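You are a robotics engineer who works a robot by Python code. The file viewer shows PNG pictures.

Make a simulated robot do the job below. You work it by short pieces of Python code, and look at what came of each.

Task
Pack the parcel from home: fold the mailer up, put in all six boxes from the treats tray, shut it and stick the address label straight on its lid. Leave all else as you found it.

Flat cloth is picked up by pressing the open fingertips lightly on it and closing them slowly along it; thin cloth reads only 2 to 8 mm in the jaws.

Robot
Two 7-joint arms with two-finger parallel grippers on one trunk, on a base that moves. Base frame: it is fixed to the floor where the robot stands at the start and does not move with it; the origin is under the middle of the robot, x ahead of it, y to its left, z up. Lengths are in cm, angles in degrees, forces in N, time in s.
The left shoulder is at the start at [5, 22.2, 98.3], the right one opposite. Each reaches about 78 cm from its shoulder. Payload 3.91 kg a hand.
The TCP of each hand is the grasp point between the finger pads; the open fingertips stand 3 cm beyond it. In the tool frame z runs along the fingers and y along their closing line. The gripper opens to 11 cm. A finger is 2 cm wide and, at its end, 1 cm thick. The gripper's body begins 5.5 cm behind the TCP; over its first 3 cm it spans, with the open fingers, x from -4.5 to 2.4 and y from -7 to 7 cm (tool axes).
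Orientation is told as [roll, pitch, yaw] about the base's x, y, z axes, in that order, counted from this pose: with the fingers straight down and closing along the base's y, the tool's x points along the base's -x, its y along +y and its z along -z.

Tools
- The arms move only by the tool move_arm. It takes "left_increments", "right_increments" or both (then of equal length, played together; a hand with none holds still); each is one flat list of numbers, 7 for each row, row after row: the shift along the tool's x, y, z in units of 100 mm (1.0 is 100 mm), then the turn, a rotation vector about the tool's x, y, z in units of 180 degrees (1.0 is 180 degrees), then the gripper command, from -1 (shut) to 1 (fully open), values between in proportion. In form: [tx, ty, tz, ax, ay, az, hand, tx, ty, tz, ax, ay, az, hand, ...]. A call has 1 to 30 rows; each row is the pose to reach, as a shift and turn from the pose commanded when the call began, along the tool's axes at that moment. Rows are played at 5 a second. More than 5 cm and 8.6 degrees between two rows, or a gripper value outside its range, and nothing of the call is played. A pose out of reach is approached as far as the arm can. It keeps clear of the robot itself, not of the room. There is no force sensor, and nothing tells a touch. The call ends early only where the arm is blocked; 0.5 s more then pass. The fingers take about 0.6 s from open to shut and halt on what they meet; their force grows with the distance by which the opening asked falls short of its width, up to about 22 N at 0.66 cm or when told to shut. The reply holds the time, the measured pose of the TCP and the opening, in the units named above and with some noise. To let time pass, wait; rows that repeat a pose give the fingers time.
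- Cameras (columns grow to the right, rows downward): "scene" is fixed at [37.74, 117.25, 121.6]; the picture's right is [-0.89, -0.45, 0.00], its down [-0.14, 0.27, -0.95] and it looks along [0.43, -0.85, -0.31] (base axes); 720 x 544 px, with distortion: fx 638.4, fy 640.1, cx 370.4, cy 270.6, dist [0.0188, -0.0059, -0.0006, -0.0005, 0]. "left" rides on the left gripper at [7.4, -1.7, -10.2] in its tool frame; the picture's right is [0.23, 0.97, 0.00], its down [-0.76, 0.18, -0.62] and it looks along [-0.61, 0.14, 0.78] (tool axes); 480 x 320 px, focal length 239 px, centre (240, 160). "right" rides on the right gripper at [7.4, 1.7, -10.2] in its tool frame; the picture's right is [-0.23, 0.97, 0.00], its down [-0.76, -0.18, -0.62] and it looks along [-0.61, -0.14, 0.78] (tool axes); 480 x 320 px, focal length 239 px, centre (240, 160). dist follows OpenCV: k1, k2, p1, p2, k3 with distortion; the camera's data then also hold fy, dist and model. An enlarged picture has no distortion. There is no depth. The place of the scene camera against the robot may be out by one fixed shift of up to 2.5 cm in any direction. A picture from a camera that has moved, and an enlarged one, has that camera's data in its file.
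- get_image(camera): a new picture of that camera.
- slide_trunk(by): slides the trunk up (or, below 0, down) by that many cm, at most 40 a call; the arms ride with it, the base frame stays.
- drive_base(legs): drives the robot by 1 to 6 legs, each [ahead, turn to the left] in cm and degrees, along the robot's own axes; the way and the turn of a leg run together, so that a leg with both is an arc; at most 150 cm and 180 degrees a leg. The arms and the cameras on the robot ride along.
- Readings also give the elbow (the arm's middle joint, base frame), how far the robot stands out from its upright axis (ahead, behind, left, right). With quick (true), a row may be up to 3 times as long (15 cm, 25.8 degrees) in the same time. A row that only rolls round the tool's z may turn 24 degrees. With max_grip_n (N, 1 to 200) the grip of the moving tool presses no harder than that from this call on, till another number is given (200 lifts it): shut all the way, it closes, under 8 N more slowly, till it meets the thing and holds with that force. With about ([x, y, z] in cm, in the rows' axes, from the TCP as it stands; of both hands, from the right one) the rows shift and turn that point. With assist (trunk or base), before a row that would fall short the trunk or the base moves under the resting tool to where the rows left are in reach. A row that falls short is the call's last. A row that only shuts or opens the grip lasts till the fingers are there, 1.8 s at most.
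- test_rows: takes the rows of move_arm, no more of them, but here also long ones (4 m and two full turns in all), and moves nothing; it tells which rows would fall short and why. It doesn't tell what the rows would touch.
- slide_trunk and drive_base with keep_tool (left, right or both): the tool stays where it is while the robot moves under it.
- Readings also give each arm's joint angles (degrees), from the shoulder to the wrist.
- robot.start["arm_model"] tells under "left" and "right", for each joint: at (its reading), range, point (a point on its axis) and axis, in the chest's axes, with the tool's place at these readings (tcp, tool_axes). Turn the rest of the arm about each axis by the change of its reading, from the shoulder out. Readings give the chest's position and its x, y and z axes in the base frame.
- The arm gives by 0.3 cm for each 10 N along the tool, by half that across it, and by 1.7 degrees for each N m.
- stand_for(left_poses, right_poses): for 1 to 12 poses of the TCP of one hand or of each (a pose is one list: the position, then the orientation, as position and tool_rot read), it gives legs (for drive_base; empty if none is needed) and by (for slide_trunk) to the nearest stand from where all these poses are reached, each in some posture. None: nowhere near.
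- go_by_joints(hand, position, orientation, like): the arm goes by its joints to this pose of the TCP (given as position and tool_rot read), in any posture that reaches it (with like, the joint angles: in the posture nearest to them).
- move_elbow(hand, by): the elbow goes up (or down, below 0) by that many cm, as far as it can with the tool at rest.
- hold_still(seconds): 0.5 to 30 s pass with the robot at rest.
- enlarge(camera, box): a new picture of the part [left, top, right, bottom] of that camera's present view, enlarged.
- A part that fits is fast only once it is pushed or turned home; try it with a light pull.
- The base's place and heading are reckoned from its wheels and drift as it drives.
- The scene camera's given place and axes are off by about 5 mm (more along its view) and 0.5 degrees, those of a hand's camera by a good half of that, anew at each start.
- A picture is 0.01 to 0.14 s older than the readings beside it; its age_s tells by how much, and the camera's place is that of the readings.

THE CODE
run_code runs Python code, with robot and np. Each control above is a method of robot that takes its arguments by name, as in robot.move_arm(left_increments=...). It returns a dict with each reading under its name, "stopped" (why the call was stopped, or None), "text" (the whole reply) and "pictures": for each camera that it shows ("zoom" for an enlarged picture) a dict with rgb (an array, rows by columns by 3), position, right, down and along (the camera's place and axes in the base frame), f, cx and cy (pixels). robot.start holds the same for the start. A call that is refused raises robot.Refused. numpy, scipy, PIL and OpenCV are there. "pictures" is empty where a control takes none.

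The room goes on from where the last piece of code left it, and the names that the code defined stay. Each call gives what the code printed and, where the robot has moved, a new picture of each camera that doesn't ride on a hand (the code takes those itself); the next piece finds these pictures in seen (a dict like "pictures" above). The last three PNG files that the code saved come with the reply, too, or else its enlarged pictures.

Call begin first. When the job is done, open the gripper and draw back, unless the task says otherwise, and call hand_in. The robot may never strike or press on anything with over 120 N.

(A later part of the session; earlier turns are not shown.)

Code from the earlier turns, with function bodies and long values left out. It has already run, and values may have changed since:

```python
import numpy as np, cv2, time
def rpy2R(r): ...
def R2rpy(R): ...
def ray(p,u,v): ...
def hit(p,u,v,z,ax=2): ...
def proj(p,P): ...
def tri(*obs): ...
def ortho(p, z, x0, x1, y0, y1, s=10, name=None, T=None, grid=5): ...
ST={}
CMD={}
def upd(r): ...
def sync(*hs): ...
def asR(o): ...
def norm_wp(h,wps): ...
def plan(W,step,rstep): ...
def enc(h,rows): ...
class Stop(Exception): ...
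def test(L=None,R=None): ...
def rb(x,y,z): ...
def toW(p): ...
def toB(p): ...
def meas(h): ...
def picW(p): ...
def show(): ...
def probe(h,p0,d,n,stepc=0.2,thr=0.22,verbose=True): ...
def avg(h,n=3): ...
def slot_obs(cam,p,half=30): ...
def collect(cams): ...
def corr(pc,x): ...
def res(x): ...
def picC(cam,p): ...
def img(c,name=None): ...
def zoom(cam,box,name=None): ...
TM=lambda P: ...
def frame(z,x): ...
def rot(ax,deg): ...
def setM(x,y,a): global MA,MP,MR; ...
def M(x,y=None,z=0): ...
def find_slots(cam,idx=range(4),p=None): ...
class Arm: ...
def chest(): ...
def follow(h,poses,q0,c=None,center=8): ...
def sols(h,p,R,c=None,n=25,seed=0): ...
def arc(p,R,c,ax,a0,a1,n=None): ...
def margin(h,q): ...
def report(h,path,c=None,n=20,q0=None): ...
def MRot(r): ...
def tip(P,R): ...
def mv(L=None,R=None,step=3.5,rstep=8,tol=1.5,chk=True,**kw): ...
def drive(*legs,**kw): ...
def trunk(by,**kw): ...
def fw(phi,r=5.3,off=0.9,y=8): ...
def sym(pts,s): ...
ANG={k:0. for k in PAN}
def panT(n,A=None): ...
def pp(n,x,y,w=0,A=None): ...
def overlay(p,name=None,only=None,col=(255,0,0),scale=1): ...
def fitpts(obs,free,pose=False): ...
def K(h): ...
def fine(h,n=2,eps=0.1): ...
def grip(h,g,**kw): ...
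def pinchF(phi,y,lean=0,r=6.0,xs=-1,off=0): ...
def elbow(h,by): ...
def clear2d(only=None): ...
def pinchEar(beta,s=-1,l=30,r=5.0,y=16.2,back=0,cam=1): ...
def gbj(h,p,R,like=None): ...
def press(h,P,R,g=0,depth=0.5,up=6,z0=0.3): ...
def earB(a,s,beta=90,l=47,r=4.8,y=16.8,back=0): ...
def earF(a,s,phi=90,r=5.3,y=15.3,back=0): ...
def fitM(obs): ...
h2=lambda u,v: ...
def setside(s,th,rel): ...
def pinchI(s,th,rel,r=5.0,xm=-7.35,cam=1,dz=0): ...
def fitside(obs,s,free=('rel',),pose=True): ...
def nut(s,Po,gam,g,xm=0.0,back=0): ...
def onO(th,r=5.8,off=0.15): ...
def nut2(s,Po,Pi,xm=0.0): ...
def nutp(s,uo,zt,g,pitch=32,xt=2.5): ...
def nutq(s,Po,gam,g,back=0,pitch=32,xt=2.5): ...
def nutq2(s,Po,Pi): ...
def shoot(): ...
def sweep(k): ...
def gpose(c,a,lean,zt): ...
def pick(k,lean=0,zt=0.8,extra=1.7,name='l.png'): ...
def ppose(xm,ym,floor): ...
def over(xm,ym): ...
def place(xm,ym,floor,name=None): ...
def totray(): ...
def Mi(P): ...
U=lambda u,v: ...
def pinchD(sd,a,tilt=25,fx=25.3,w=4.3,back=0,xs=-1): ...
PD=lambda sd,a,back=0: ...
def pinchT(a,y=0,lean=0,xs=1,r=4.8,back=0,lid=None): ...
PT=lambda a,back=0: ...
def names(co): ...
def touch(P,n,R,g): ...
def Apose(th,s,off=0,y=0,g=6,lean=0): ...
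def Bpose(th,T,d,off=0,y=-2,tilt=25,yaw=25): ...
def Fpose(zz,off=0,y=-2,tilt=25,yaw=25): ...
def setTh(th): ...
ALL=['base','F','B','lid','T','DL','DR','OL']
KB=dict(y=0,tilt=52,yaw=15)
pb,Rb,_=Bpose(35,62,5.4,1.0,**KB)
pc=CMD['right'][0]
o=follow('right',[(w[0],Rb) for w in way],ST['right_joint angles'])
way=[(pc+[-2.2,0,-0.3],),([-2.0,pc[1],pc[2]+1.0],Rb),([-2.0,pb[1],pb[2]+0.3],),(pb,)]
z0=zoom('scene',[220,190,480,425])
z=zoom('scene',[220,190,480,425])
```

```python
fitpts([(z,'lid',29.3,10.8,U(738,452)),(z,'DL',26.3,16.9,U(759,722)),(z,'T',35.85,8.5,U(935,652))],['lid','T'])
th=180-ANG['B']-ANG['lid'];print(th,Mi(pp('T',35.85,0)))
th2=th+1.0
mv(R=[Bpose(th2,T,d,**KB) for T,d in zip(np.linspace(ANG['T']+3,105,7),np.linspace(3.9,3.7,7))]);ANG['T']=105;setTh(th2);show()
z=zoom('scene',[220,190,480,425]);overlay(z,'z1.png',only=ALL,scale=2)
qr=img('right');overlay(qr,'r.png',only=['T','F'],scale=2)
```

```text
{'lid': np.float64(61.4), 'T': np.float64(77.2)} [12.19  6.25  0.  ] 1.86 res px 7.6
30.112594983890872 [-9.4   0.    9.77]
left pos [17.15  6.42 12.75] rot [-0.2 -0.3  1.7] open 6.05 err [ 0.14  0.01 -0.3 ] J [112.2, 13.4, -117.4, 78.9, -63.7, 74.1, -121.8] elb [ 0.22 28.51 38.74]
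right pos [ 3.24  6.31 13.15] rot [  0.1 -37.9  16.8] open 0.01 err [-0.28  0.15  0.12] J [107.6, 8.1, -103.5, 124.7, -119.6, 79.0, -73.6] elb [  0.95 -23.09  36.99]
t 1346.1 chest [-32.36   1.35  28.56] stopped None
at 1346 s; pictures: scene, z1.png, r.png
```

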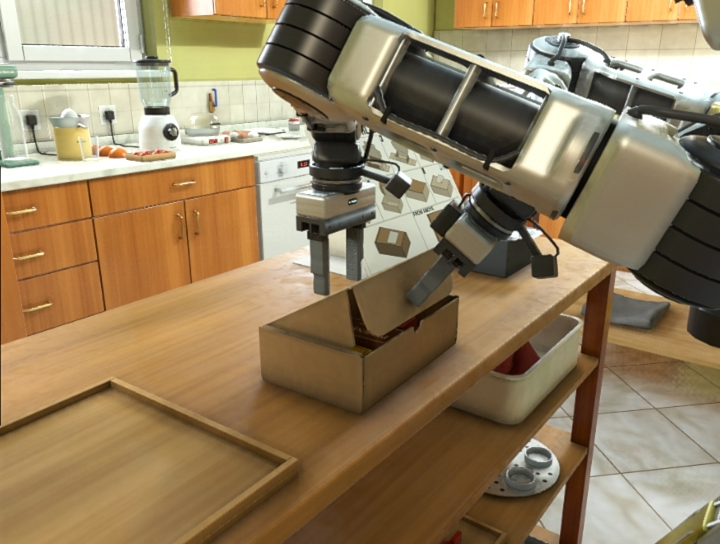

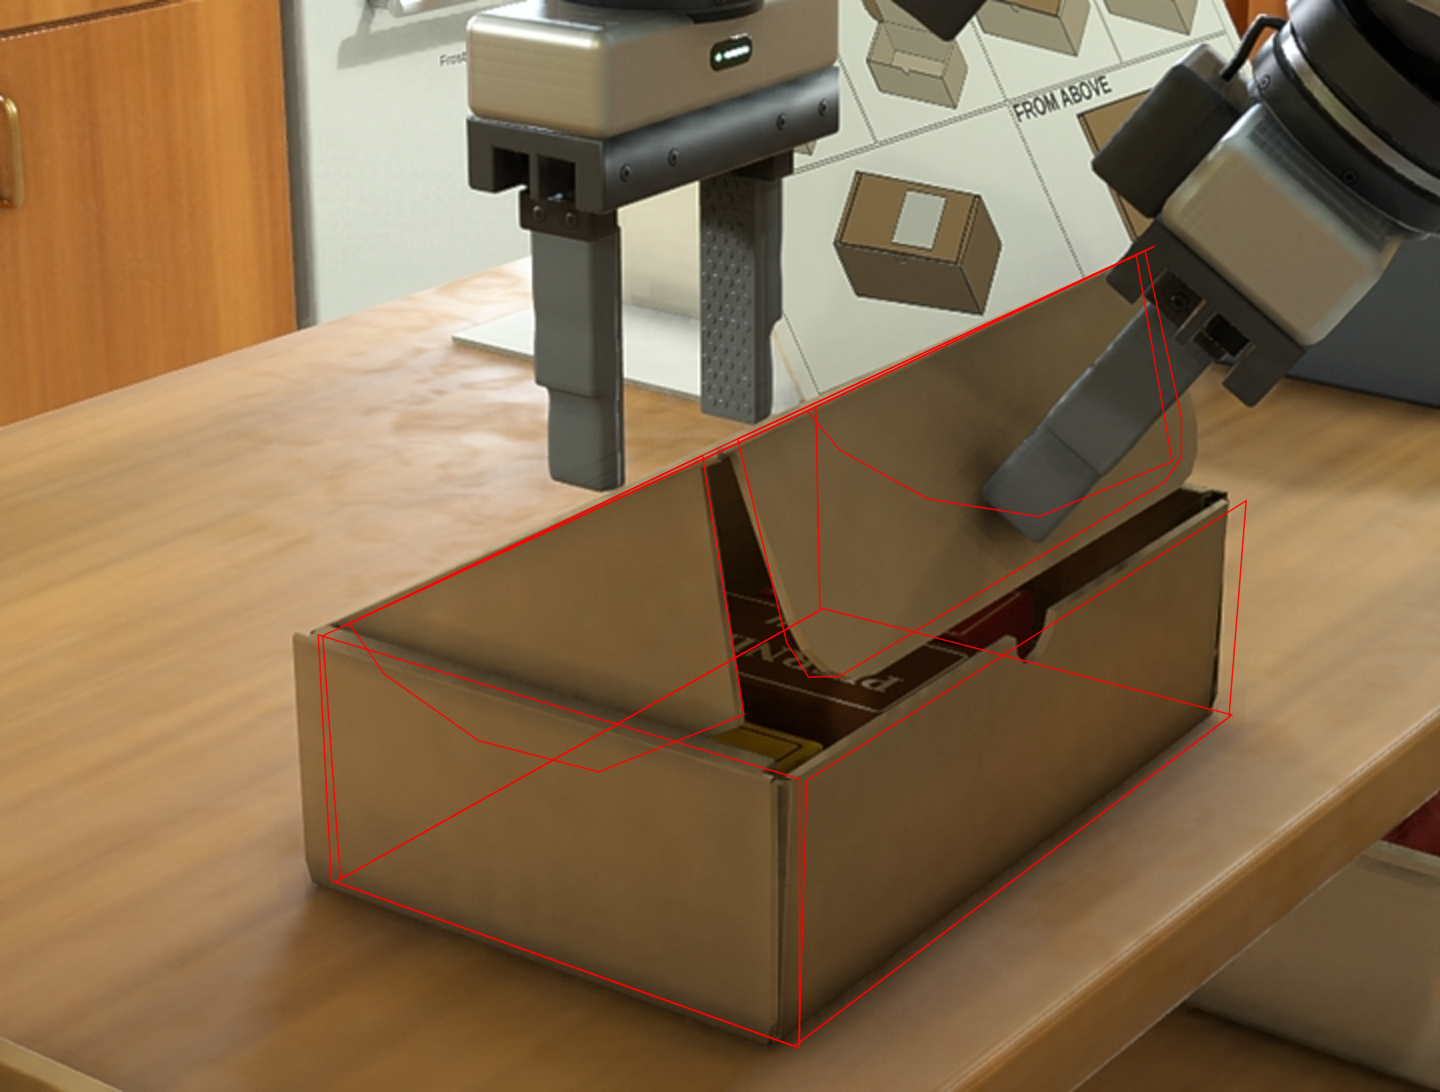

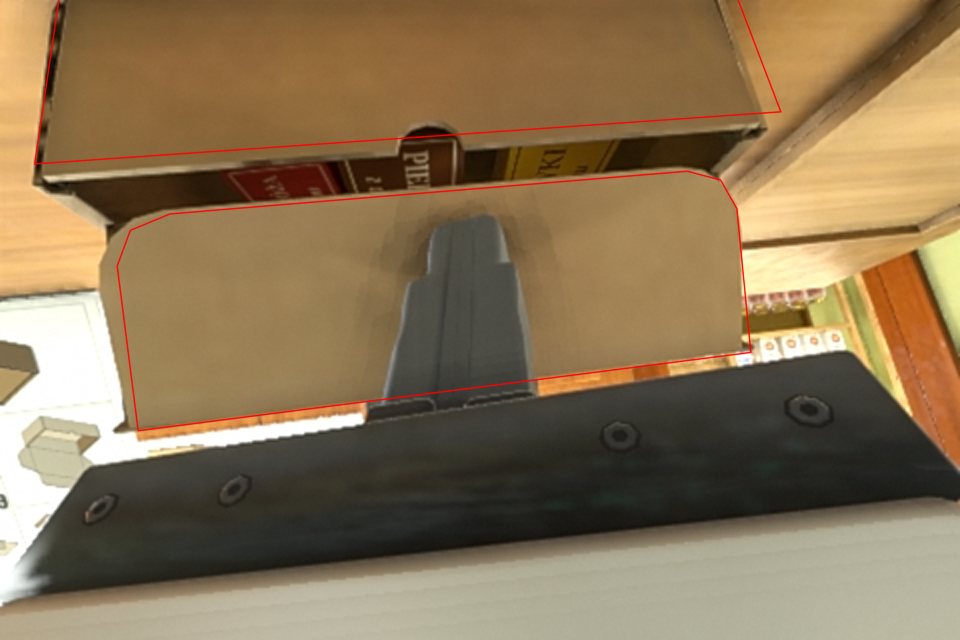

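```python
obs=[(z,'F',-14.65,11.6,U(793,780)),(z,'F',-14.65,-11.6,U(1227,494)),(z,'base',-7.55,11.8,U(778,1042)),(z,'base',-7.55,-11.8,U(1213,712)),(z,'lid',29.3,10.8,U(724,457)),(z,'DL',26.3,16.9,U(745,725)),(z,'T',35.85,8.5,U(868,672)),(z,'B',14.65,11.6,U(315,632)),
(qr,'F',-14.65,-11.6,U(40,184)),(qr,'F',-14.65,11.6,U(765,128)),(qr,'lid',29.3,-10.8,U(115,430)),(qr,'lid',29.3,10.8,U(752,348)),(qr,'T',35.85,8.5,U(680,168)),(qr,'T',35.85,-8.5,U(160,212))]
fitpts(obs,['lid','T','F','B'],pose=True)
th=180-ANG['B']-ANG['lid'];print(th,'tip',Mi(pp('T',35.85,0)),'wall',Mi(pp('F',-14.65,0)),'hinge',Mi(pp('B',14.65,0)),'crease',Mi(pp('T',29.3,0)))
overlay(z,'z1.png',only=ALL,scale=2);overlay(qr,'r.png',only=['T','F'],scale=2)
for d in (3,3.5,4):print(d,Bpose(th,ANG['T'],d,**KB)[0]-meas('right')[0])
for s in (5,5.5,6):print(s,Apose(th,s)[0]-meas('left')[0])
```

```text
{'lid': np.float64(59.2), 'T': np.float64(98.1), 'F': np.float64(88.1), 'B': np.float64(90.7)} [12.85  6.09  0.  ] 2.46 res px 4.5
30.083421334399894 tip [-7.67  0.    8.49] wall [-7.79 -0.    7.22] hinge [ 7.46 -0.    7.22] crease [-5.22  0.   14.56]
3 [ 0.44 -0.42  0.46]
3.5 [ 0.26 -0.42 -0.  ]
4 [ 0.07 -0.43 -0.47]
5 [-0.18 -0.15  0.07]
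5.5 [-0.61 -0.17  0.32]
6 [-1.05 -0.19  0.57]
at 1346 s; pictures: z1.png, r.png
```

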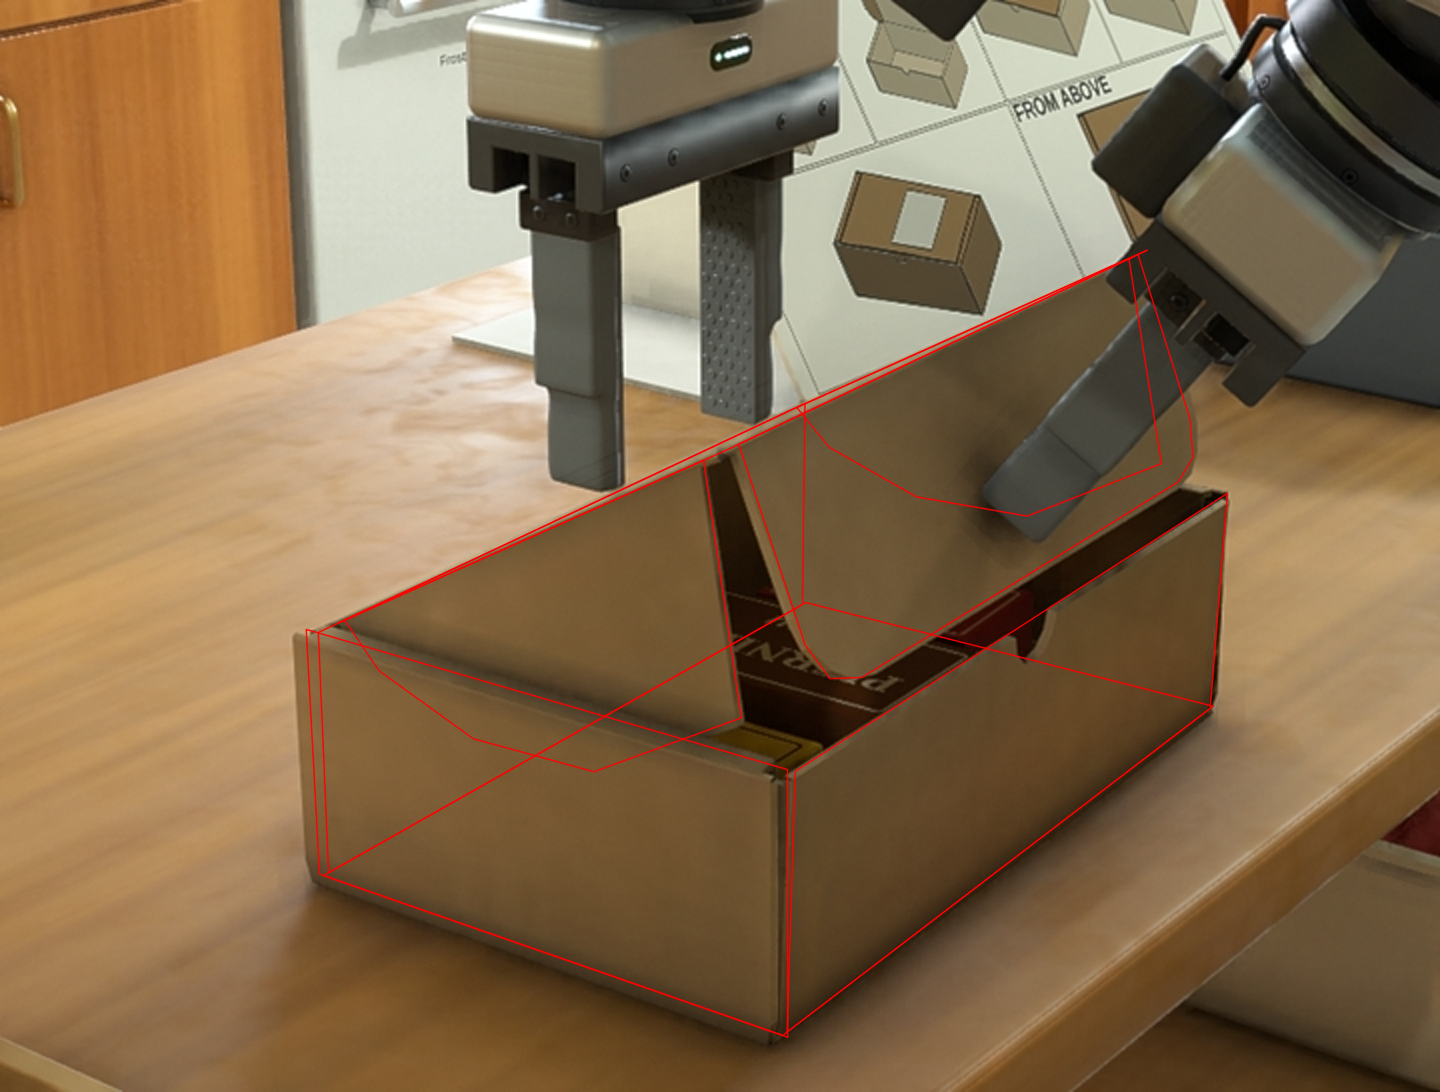

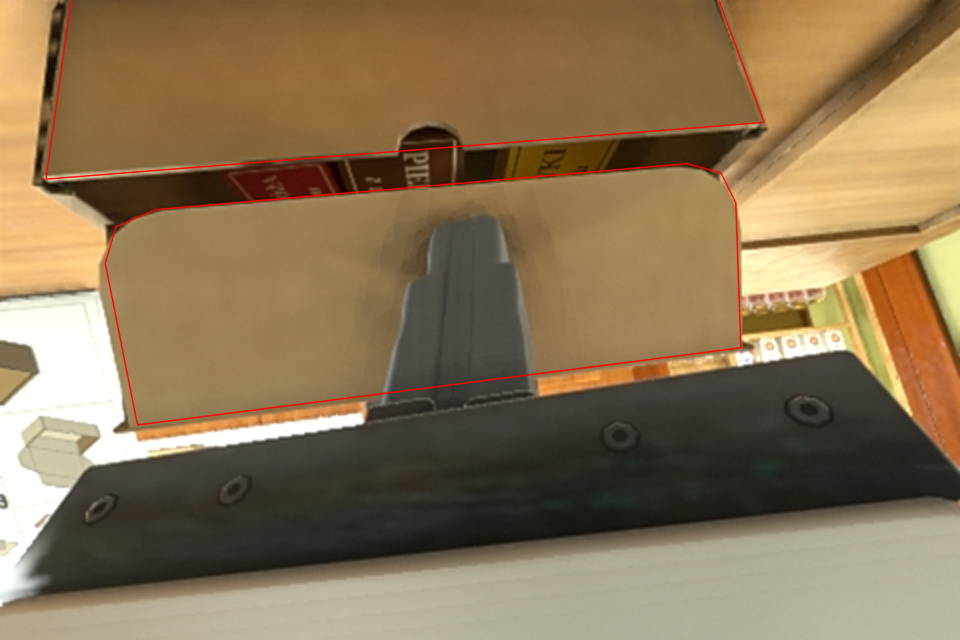

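```python
cl=CMD['left'][0].copy();cr=CMD['right'][0].copy()
mv(L=[(cl+np.array([-0.25,0,0.05])*k,) for k in (.25,.5,.75,1)],R=[(cr+np.array([0.6,0,0.25])*k,) for k in (.25,.5,.75,1)],chk=False);show()
z=zoom('scene',[220,190,480,425]);overlay(z,'z1.png',only=ALL,scale=2)
qr=img('right');overlay(qr,'r.png',only=['T','F'],scale=2)
```

```text
left pos [16.96  6.26 13.11] rot [ 0.2 -0.4  2. ] open 6.01 err [ 0.2  -0.15  0.01] J [112.6, 13.3, -117.4, 79.1, -63.7, 74.3, -121.1] elb [-0.17 28.62 38.91]
right pos [ 3.85  6.29 13.35] rot [  0.2 -37.6  16.8] open 0.01 err [-0.27  0.13  0.07] J [107.7, 8.7, -103.4, 123.7, -119.2, 78.2, -75.1] elb [  0.94 -23.56  37.29]
t 1347.3 chest [-32.36   1.36  28.56] stopped None
at 1347 s; pictures: scene, z1.png, r.png
```

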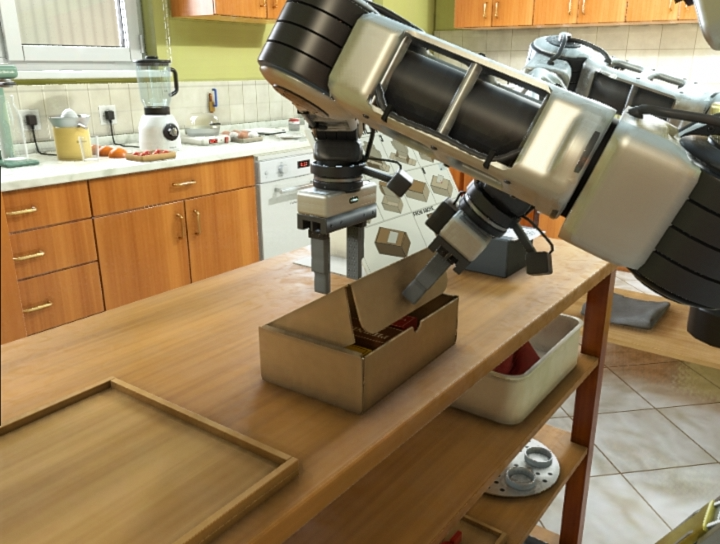

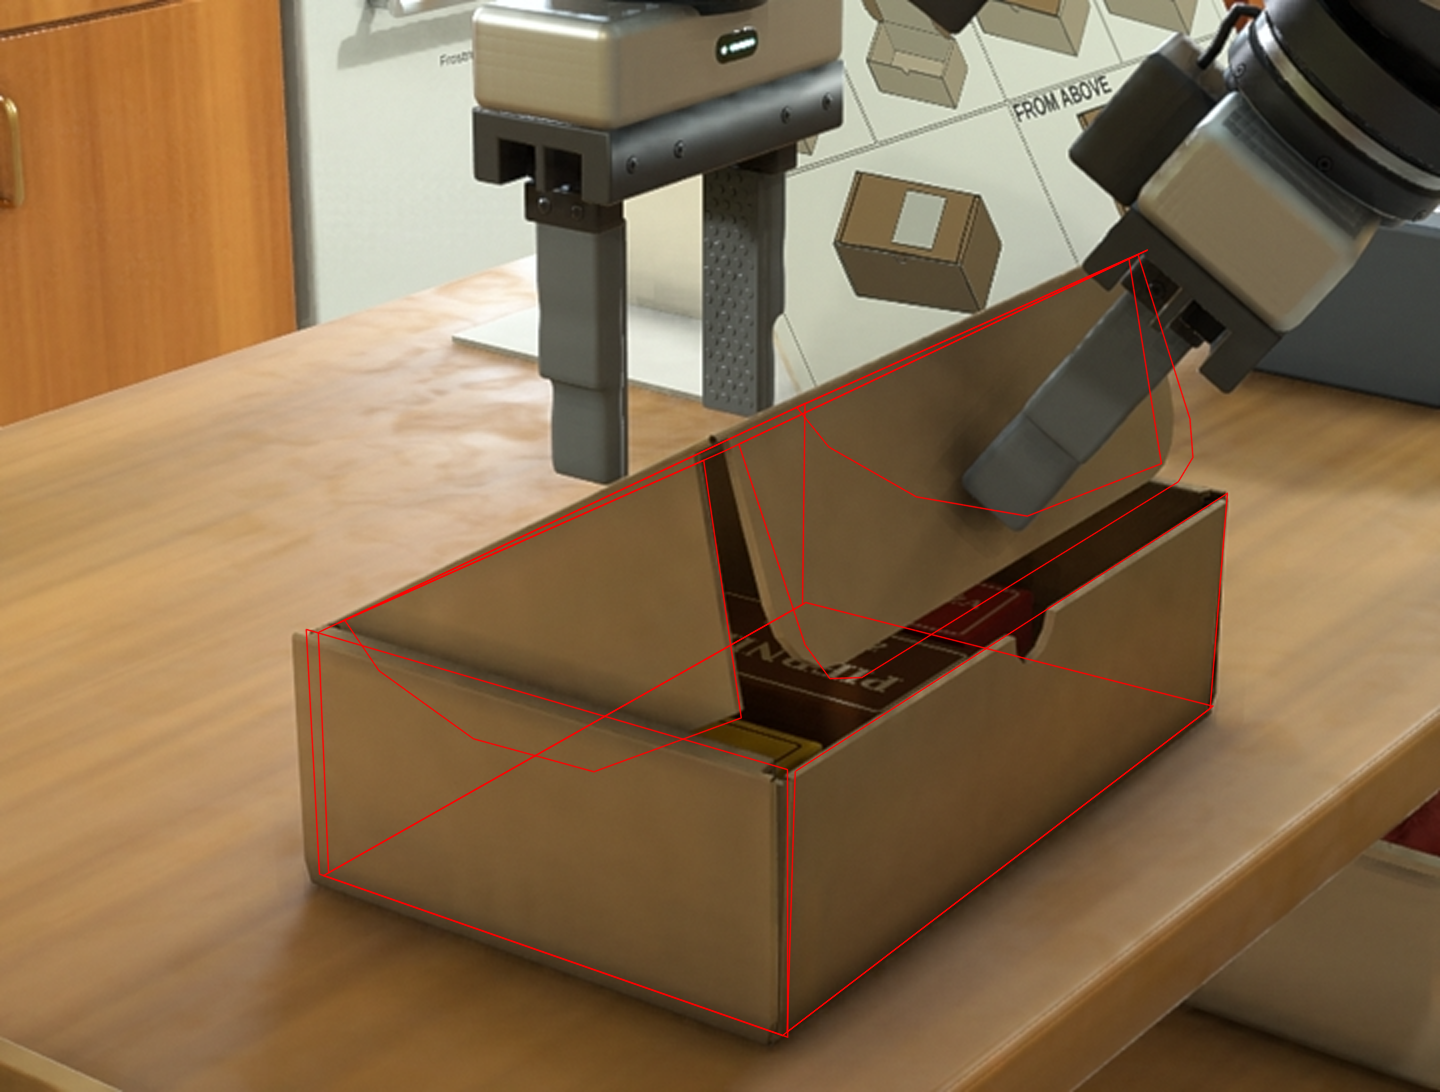

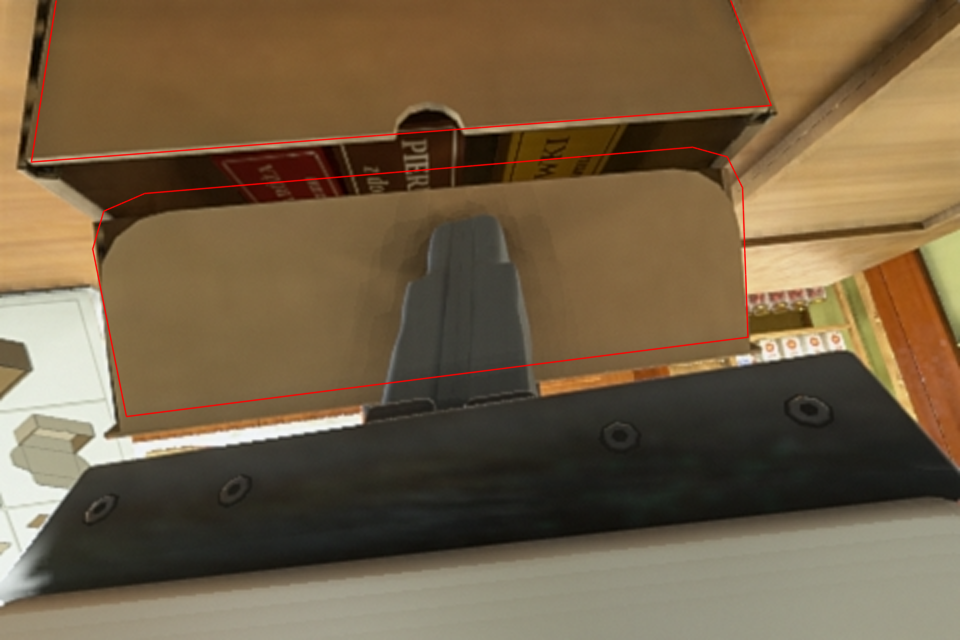

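```python
cl=CMD['left'][0].copy();cr=CMD['right'][0].copy()
def arc(r,a0,a1):return MR@np.array([-r*(np.cos(np.radians(a1))-np.cos(np.radians(a0))),0,r*(np.sin(np.radians(a1))-np.sin(np.radians(a0)))])
ks=np.linspace(0.1,1,10)
mv(L=[(cl+arc(5.2,32,32-12.5*k),) for k in ks],R=[(cr+arc(14.28,18.2,18.2-9.5*k),) for k in ks],chk=False);show()
setTh(20);ANG['T']=103
z=zoom('scene',[220,190,480,425]);overlay(z,'z1.png',only=ALL,scale=2)
qr=img('right');overlay(qr,'r.png',only=['T','F'],scale=2)
```

```text
left pos [16.66  6.33 12.4 ] rot [ 0.1 -0.6  2.2] open 6.01 err [ 0.39 -0.06  0.32] J [112.2, 13.7, -117.7, 80.8, -64.6, 73.1, -119.8] elb [ 0.12 29.05 38.73]
right pos [ 3.24  6.22 11.05] rot [  0.2 -37.5  16.7] open 0.01 err [-0.33  0.08  0.07] J [105.2, 7.4, -106.2, 124.4, -123.2, 78.3, -72.0] elb [  1.83 -22.76  35.65]
t 1349.6 chest [-32.37   1.35  28.56] stopped None
at 1350 s; pictures: scene, z1.png, r.png
```

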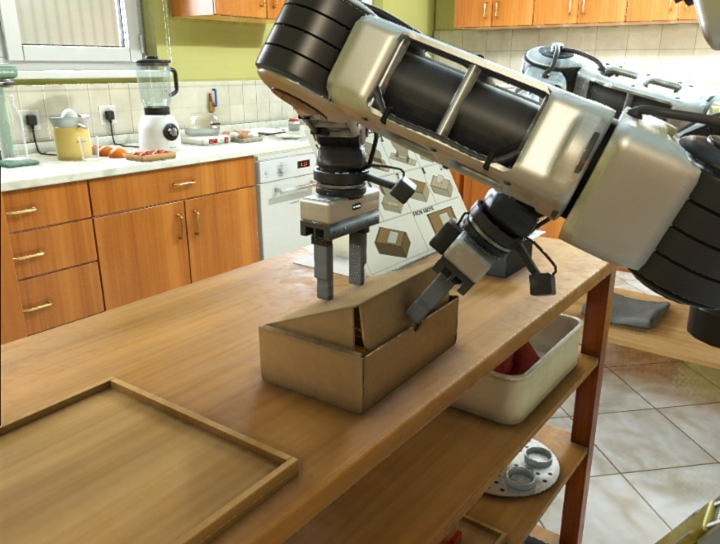

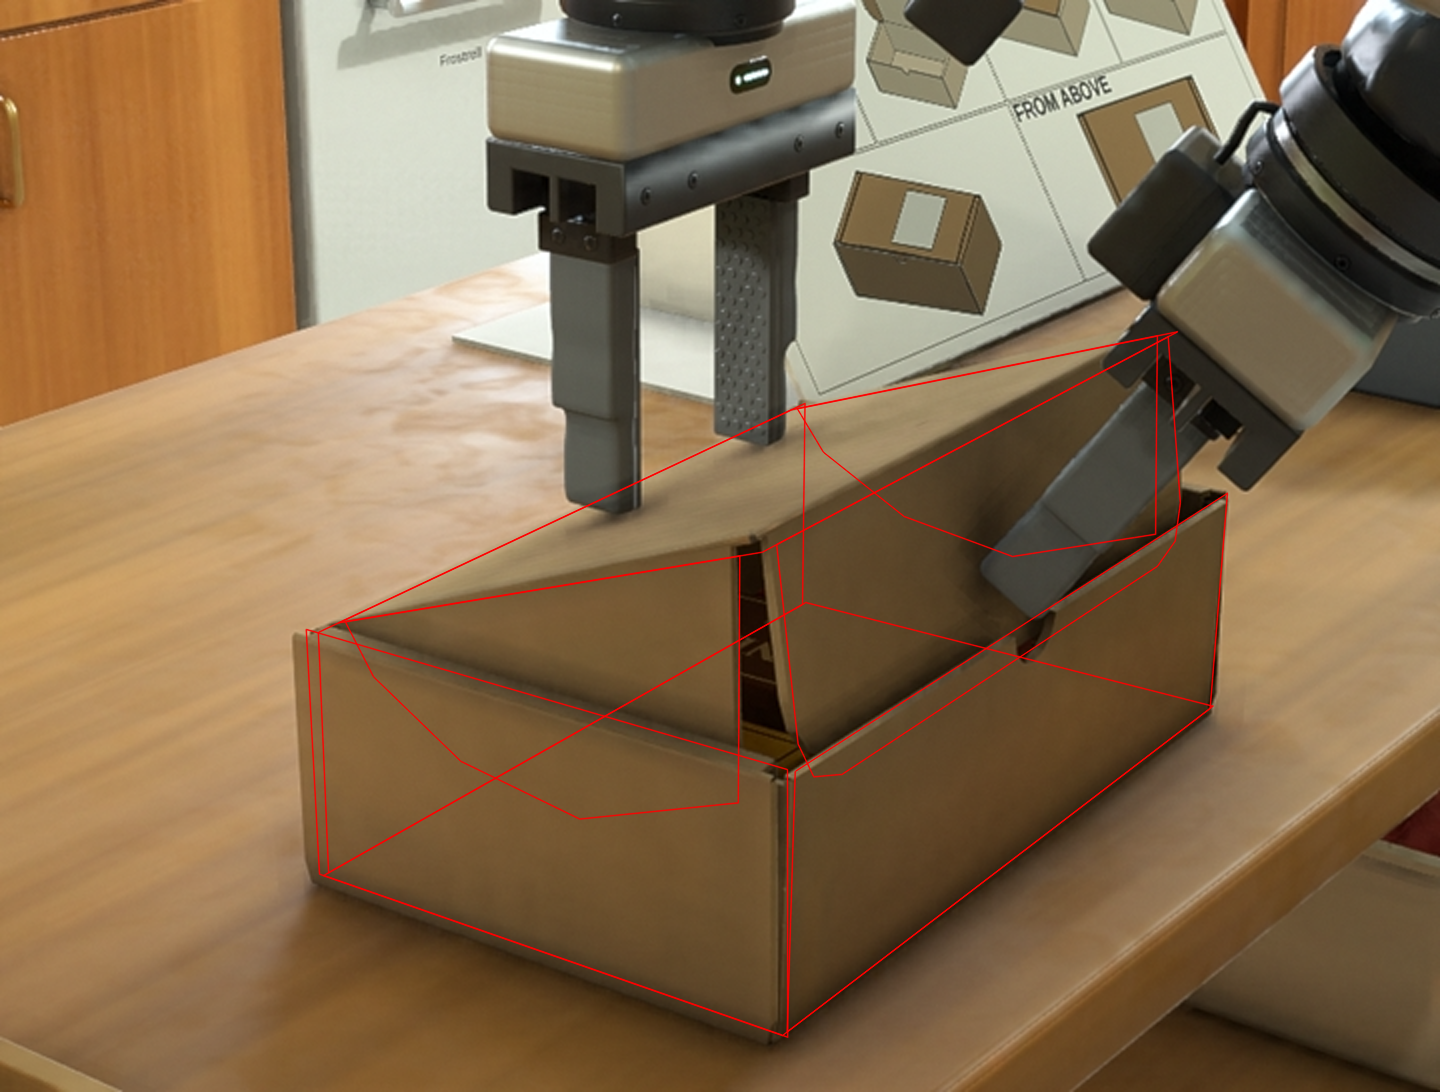

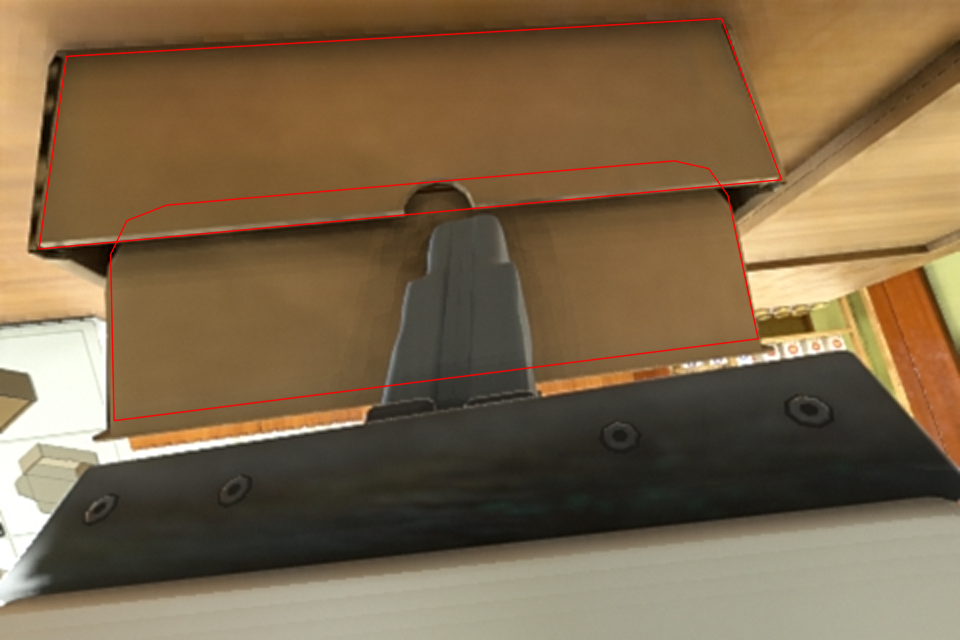

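```python
cl=CMD['left'][0].copy();cr=CMD['right'][0].copy()
mv(L=[(cl+arc(5.2,19.5,19.5-3*k),) for k in (.33,.66,1)],R=[(cr+np.array([-0.25,0,-0.2])*k,) for k in (.33,.66,1)],chk=False)
cl=CMD['left'][0].copy();cr=CMD['right'][0].copy()
mv(L=[(cl,)]*4,R=[(cr+[-0.4,0,0],),(cr+[-0.9,0,0.1],),(cr+[-1.8,0,0.6],),(cr+[-3,0,2],)],chk=False)
z0=zoom('scene',[220,190,480,425],'z0.png')
mv(L=[(cl+arc(5.2,16.5,16.5-10*k),) for k in ks],chk=False);show()
setTh(8);ANG['T']=92
z=zoom('scene',[220,190,480,425]);overlay(z,'z1.png',only=ALL,scale=2)
```

```text
left pos [16.22  6.26 10.8 ] rot [0.1 0.1 2.3] open 5.99 err [ 0.21 -0.12 -0.14] J [110.9, 13.8, -118.4, 81.7, -65.4, 71.7, -119.0] elb [ 0.43 29.09 38.16]
right pos [ 0.19  6.03 12.86] rot [ -0.1 -38.   16.9] open 0.01 err [-0.13 -0.11  0.08] J [107.4, 5.5, -102.6, 129.1, -120.0, 83.1, -67.8] elb [  1.32 -21.71  37.02]
t 1354.0 chest [-32.36   1.36  28.56] stopped None
at 1354 s; pictures: scene, z0.png, z1.png
```

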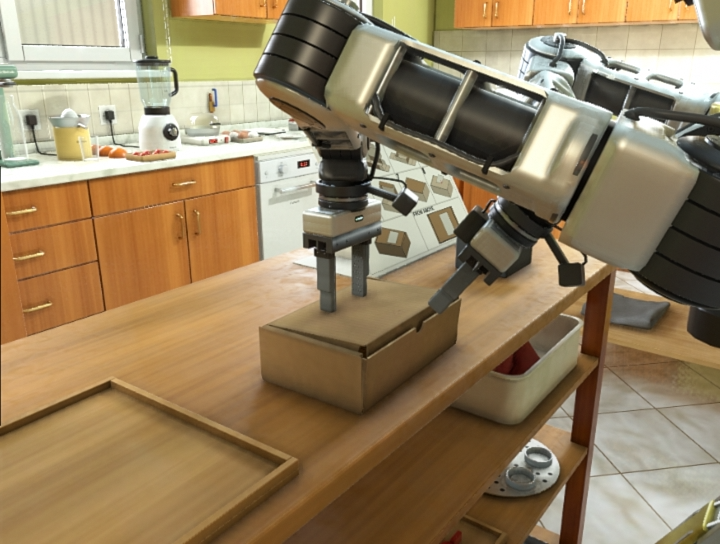

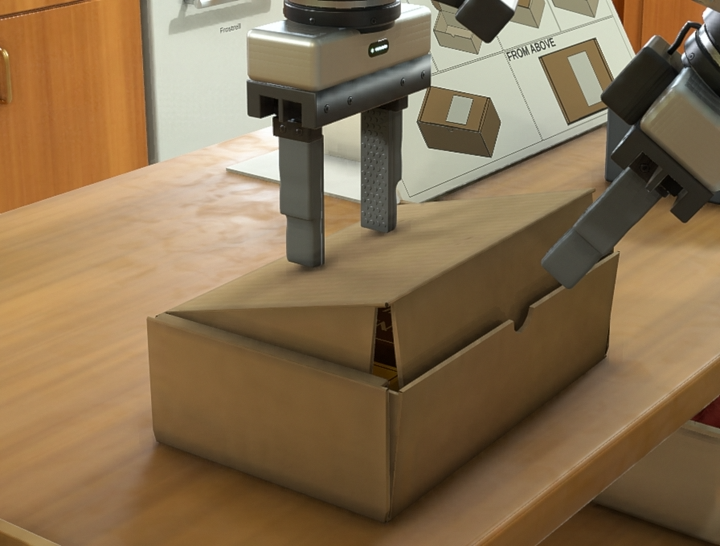

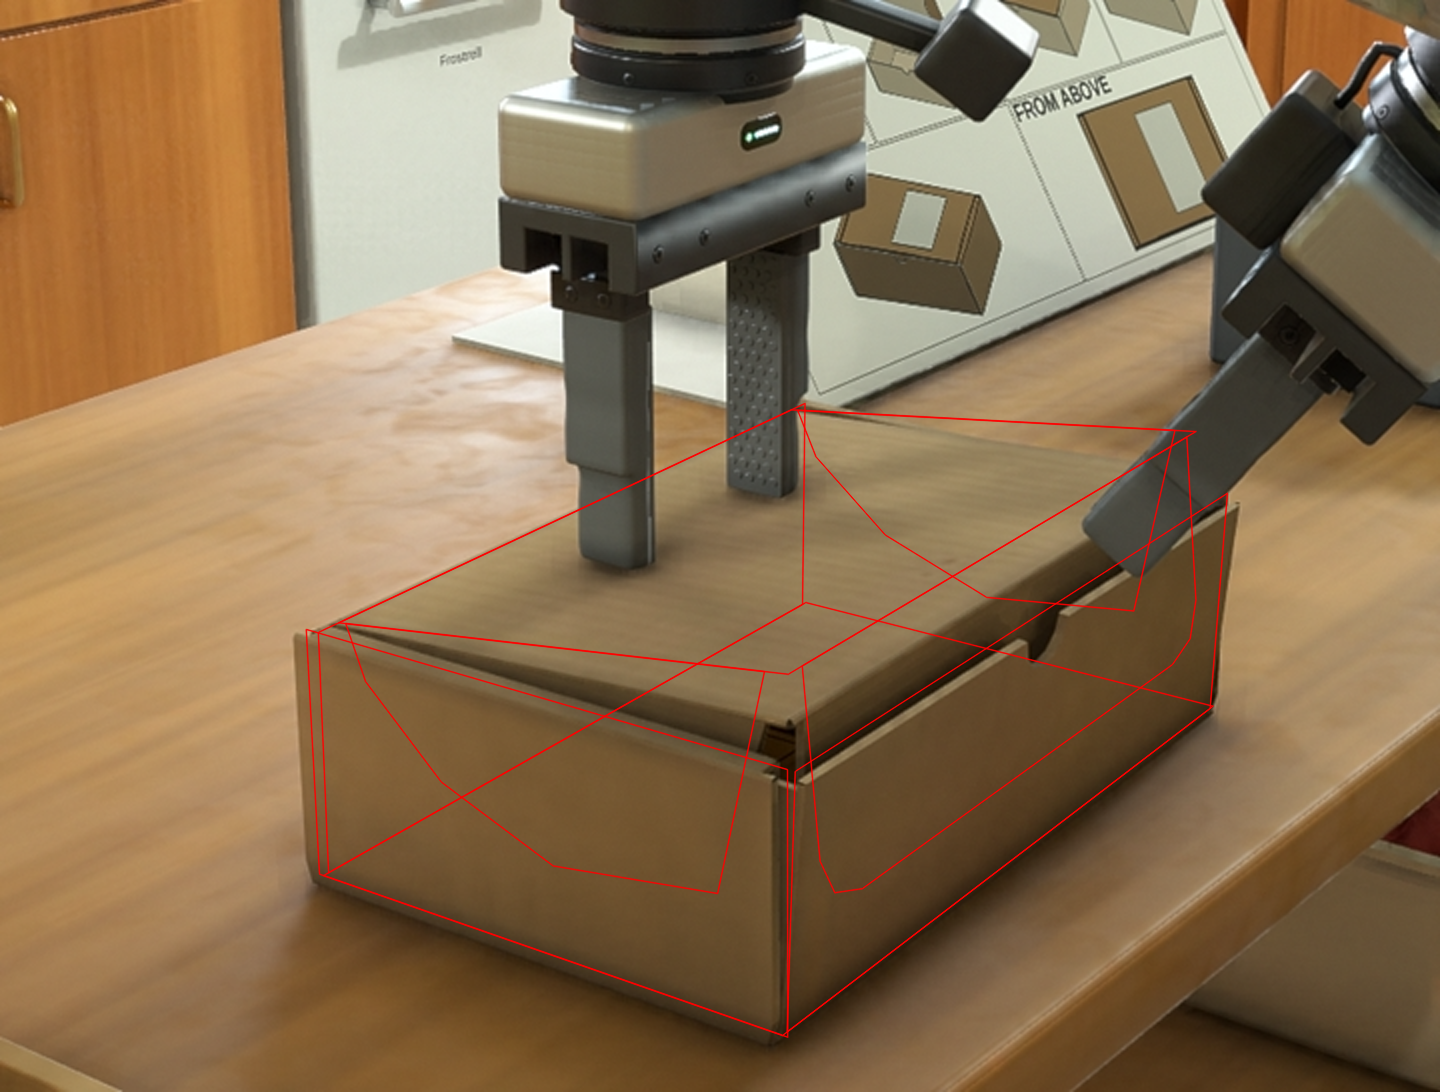

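```python
cl=CMD['left'][0].copy()
mv(L=[(cl+[0,0,-0.2],),(cl+[0,0,-0.4],)],chk=False);show()
upd(robot.hold_still(seconds=30));show()
setTh(0);ANG['T']=88
z=zoom('scene',[240,250,480,425],'z.png');overlay(z,'z1.png',only=['base','F','B','lid'],scale=2)
qr=img('right');overlay(qr,'r.png',only=['lid','F'],scale=2)
```

```text
left pos [16.17  6.31 10.47] rot [-0.  -0.1  2.2] open 6.01 err [ 0.17 -0.06 -0.07] J [110.5, 13.7, -118.5, 81.9, -65.8, 71.3, -118.8] elb [ 0.58 29.13 37.76]
right pos [ 0.19  6.03 12.86] rot [ -0.1 -38.1  17.1] open 0.01 err [-0.13 -0.11  0.08] J [107.4, 5.5, -102.6, 129.1, -120.0, 83.1, -67.8] elb [  1.32 -21.71  37.02]
t 1354.7 chest [-32.37   1.37  28.56] stopped None
left pos [16.16  6.3  10.42] rot [-0.  -0.1  2.2] open 6.01 err [ 0.16 -0.08 -0.12] J [110.5, 13.8, -118.5, 82.0, -65.9, 71.2, -118.7] elb [ 0.58 29.13 37.76]
right pos [ 0.2   6.02 12.85] rot [  0.  -38.2  16.9] open 0.01 err [-0.13 -0.12  0.07] J [107.4, 5.5, -102.6, 129.1, -120.0, 83.1, -67.8] elb [  1.32 -21.71  37.02]
t 1384.7 chest [-32.36   1.36  28.56] stopped None
at 1385 s; pictures: scene, z.png, z1.png, r.png
```

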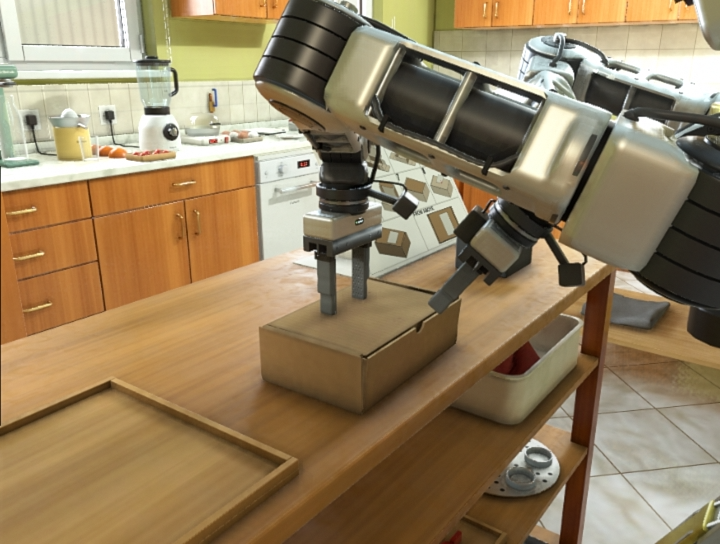

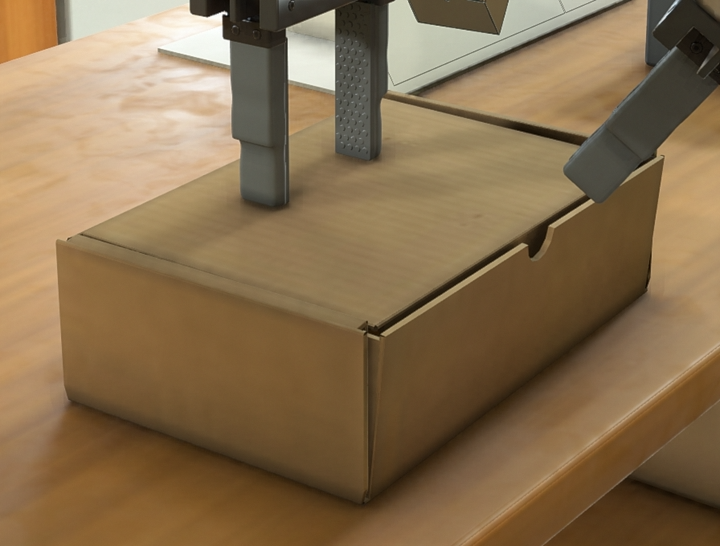

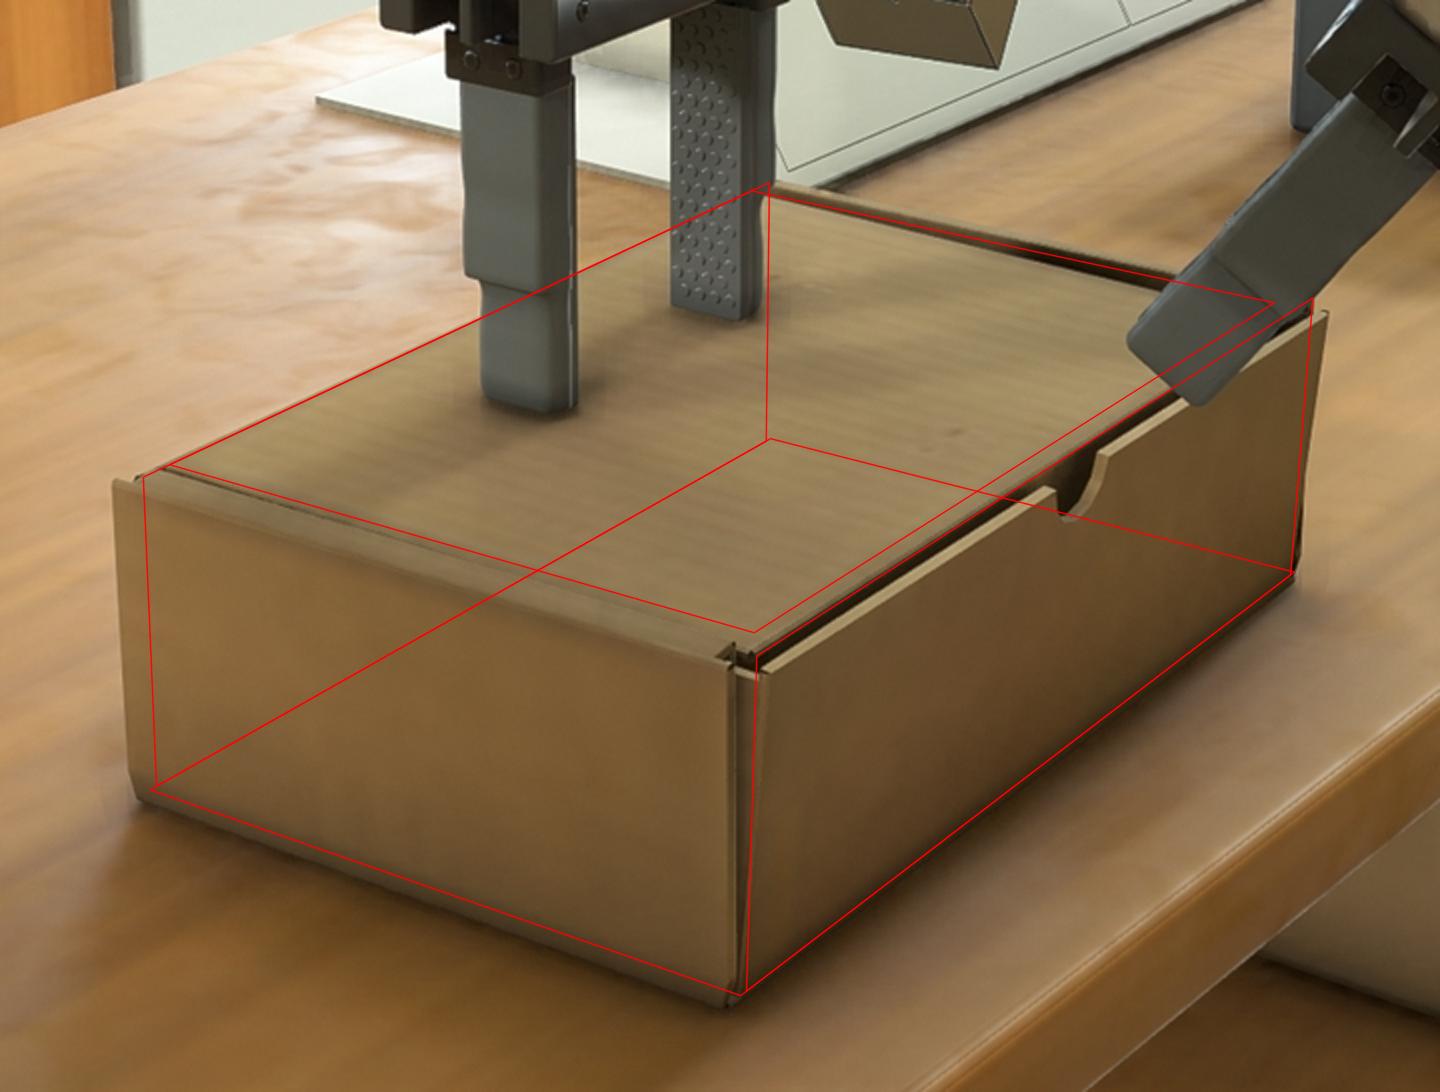

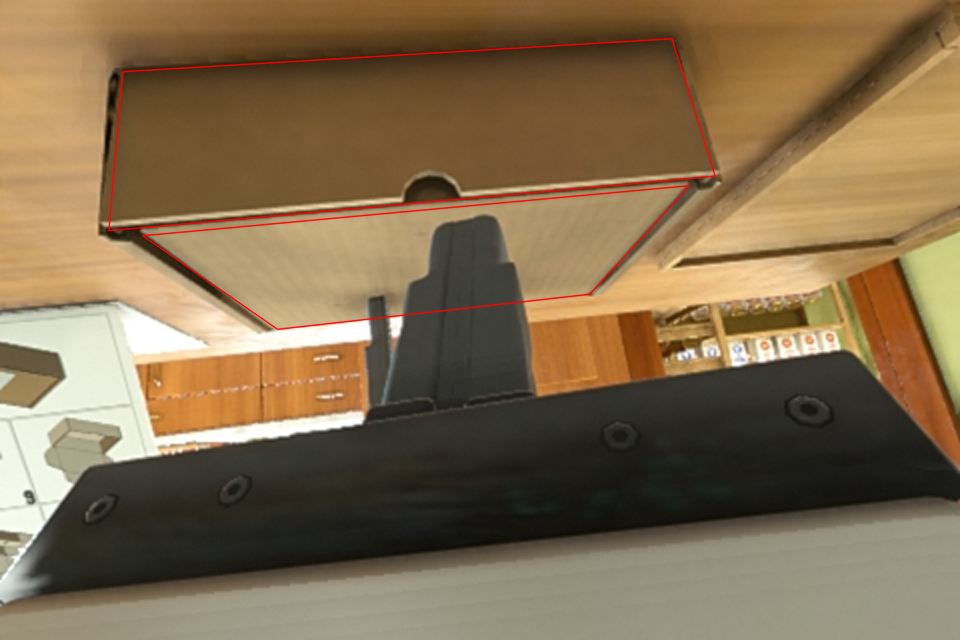

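```python
cl=CMD['left'][0].copy()
mv(L=[(cl+[0,0,1.2],)],step=0.3,chk=False);mv(L=[(cl+[0,0,4],)],chk=False);upd(robot.hold_still(seconds=3))
z=zoom('scene',[240,250,480,425],'z.png');overlay(z,'z1.png',only=['base','F','B','lid'],scale=2)
qr=img('right');overlay(qr,'r.png',only=['lid','F'],scale=2)
```

```text
at 1389 s; pictures: scene, z.png, z1.png, r.png
```

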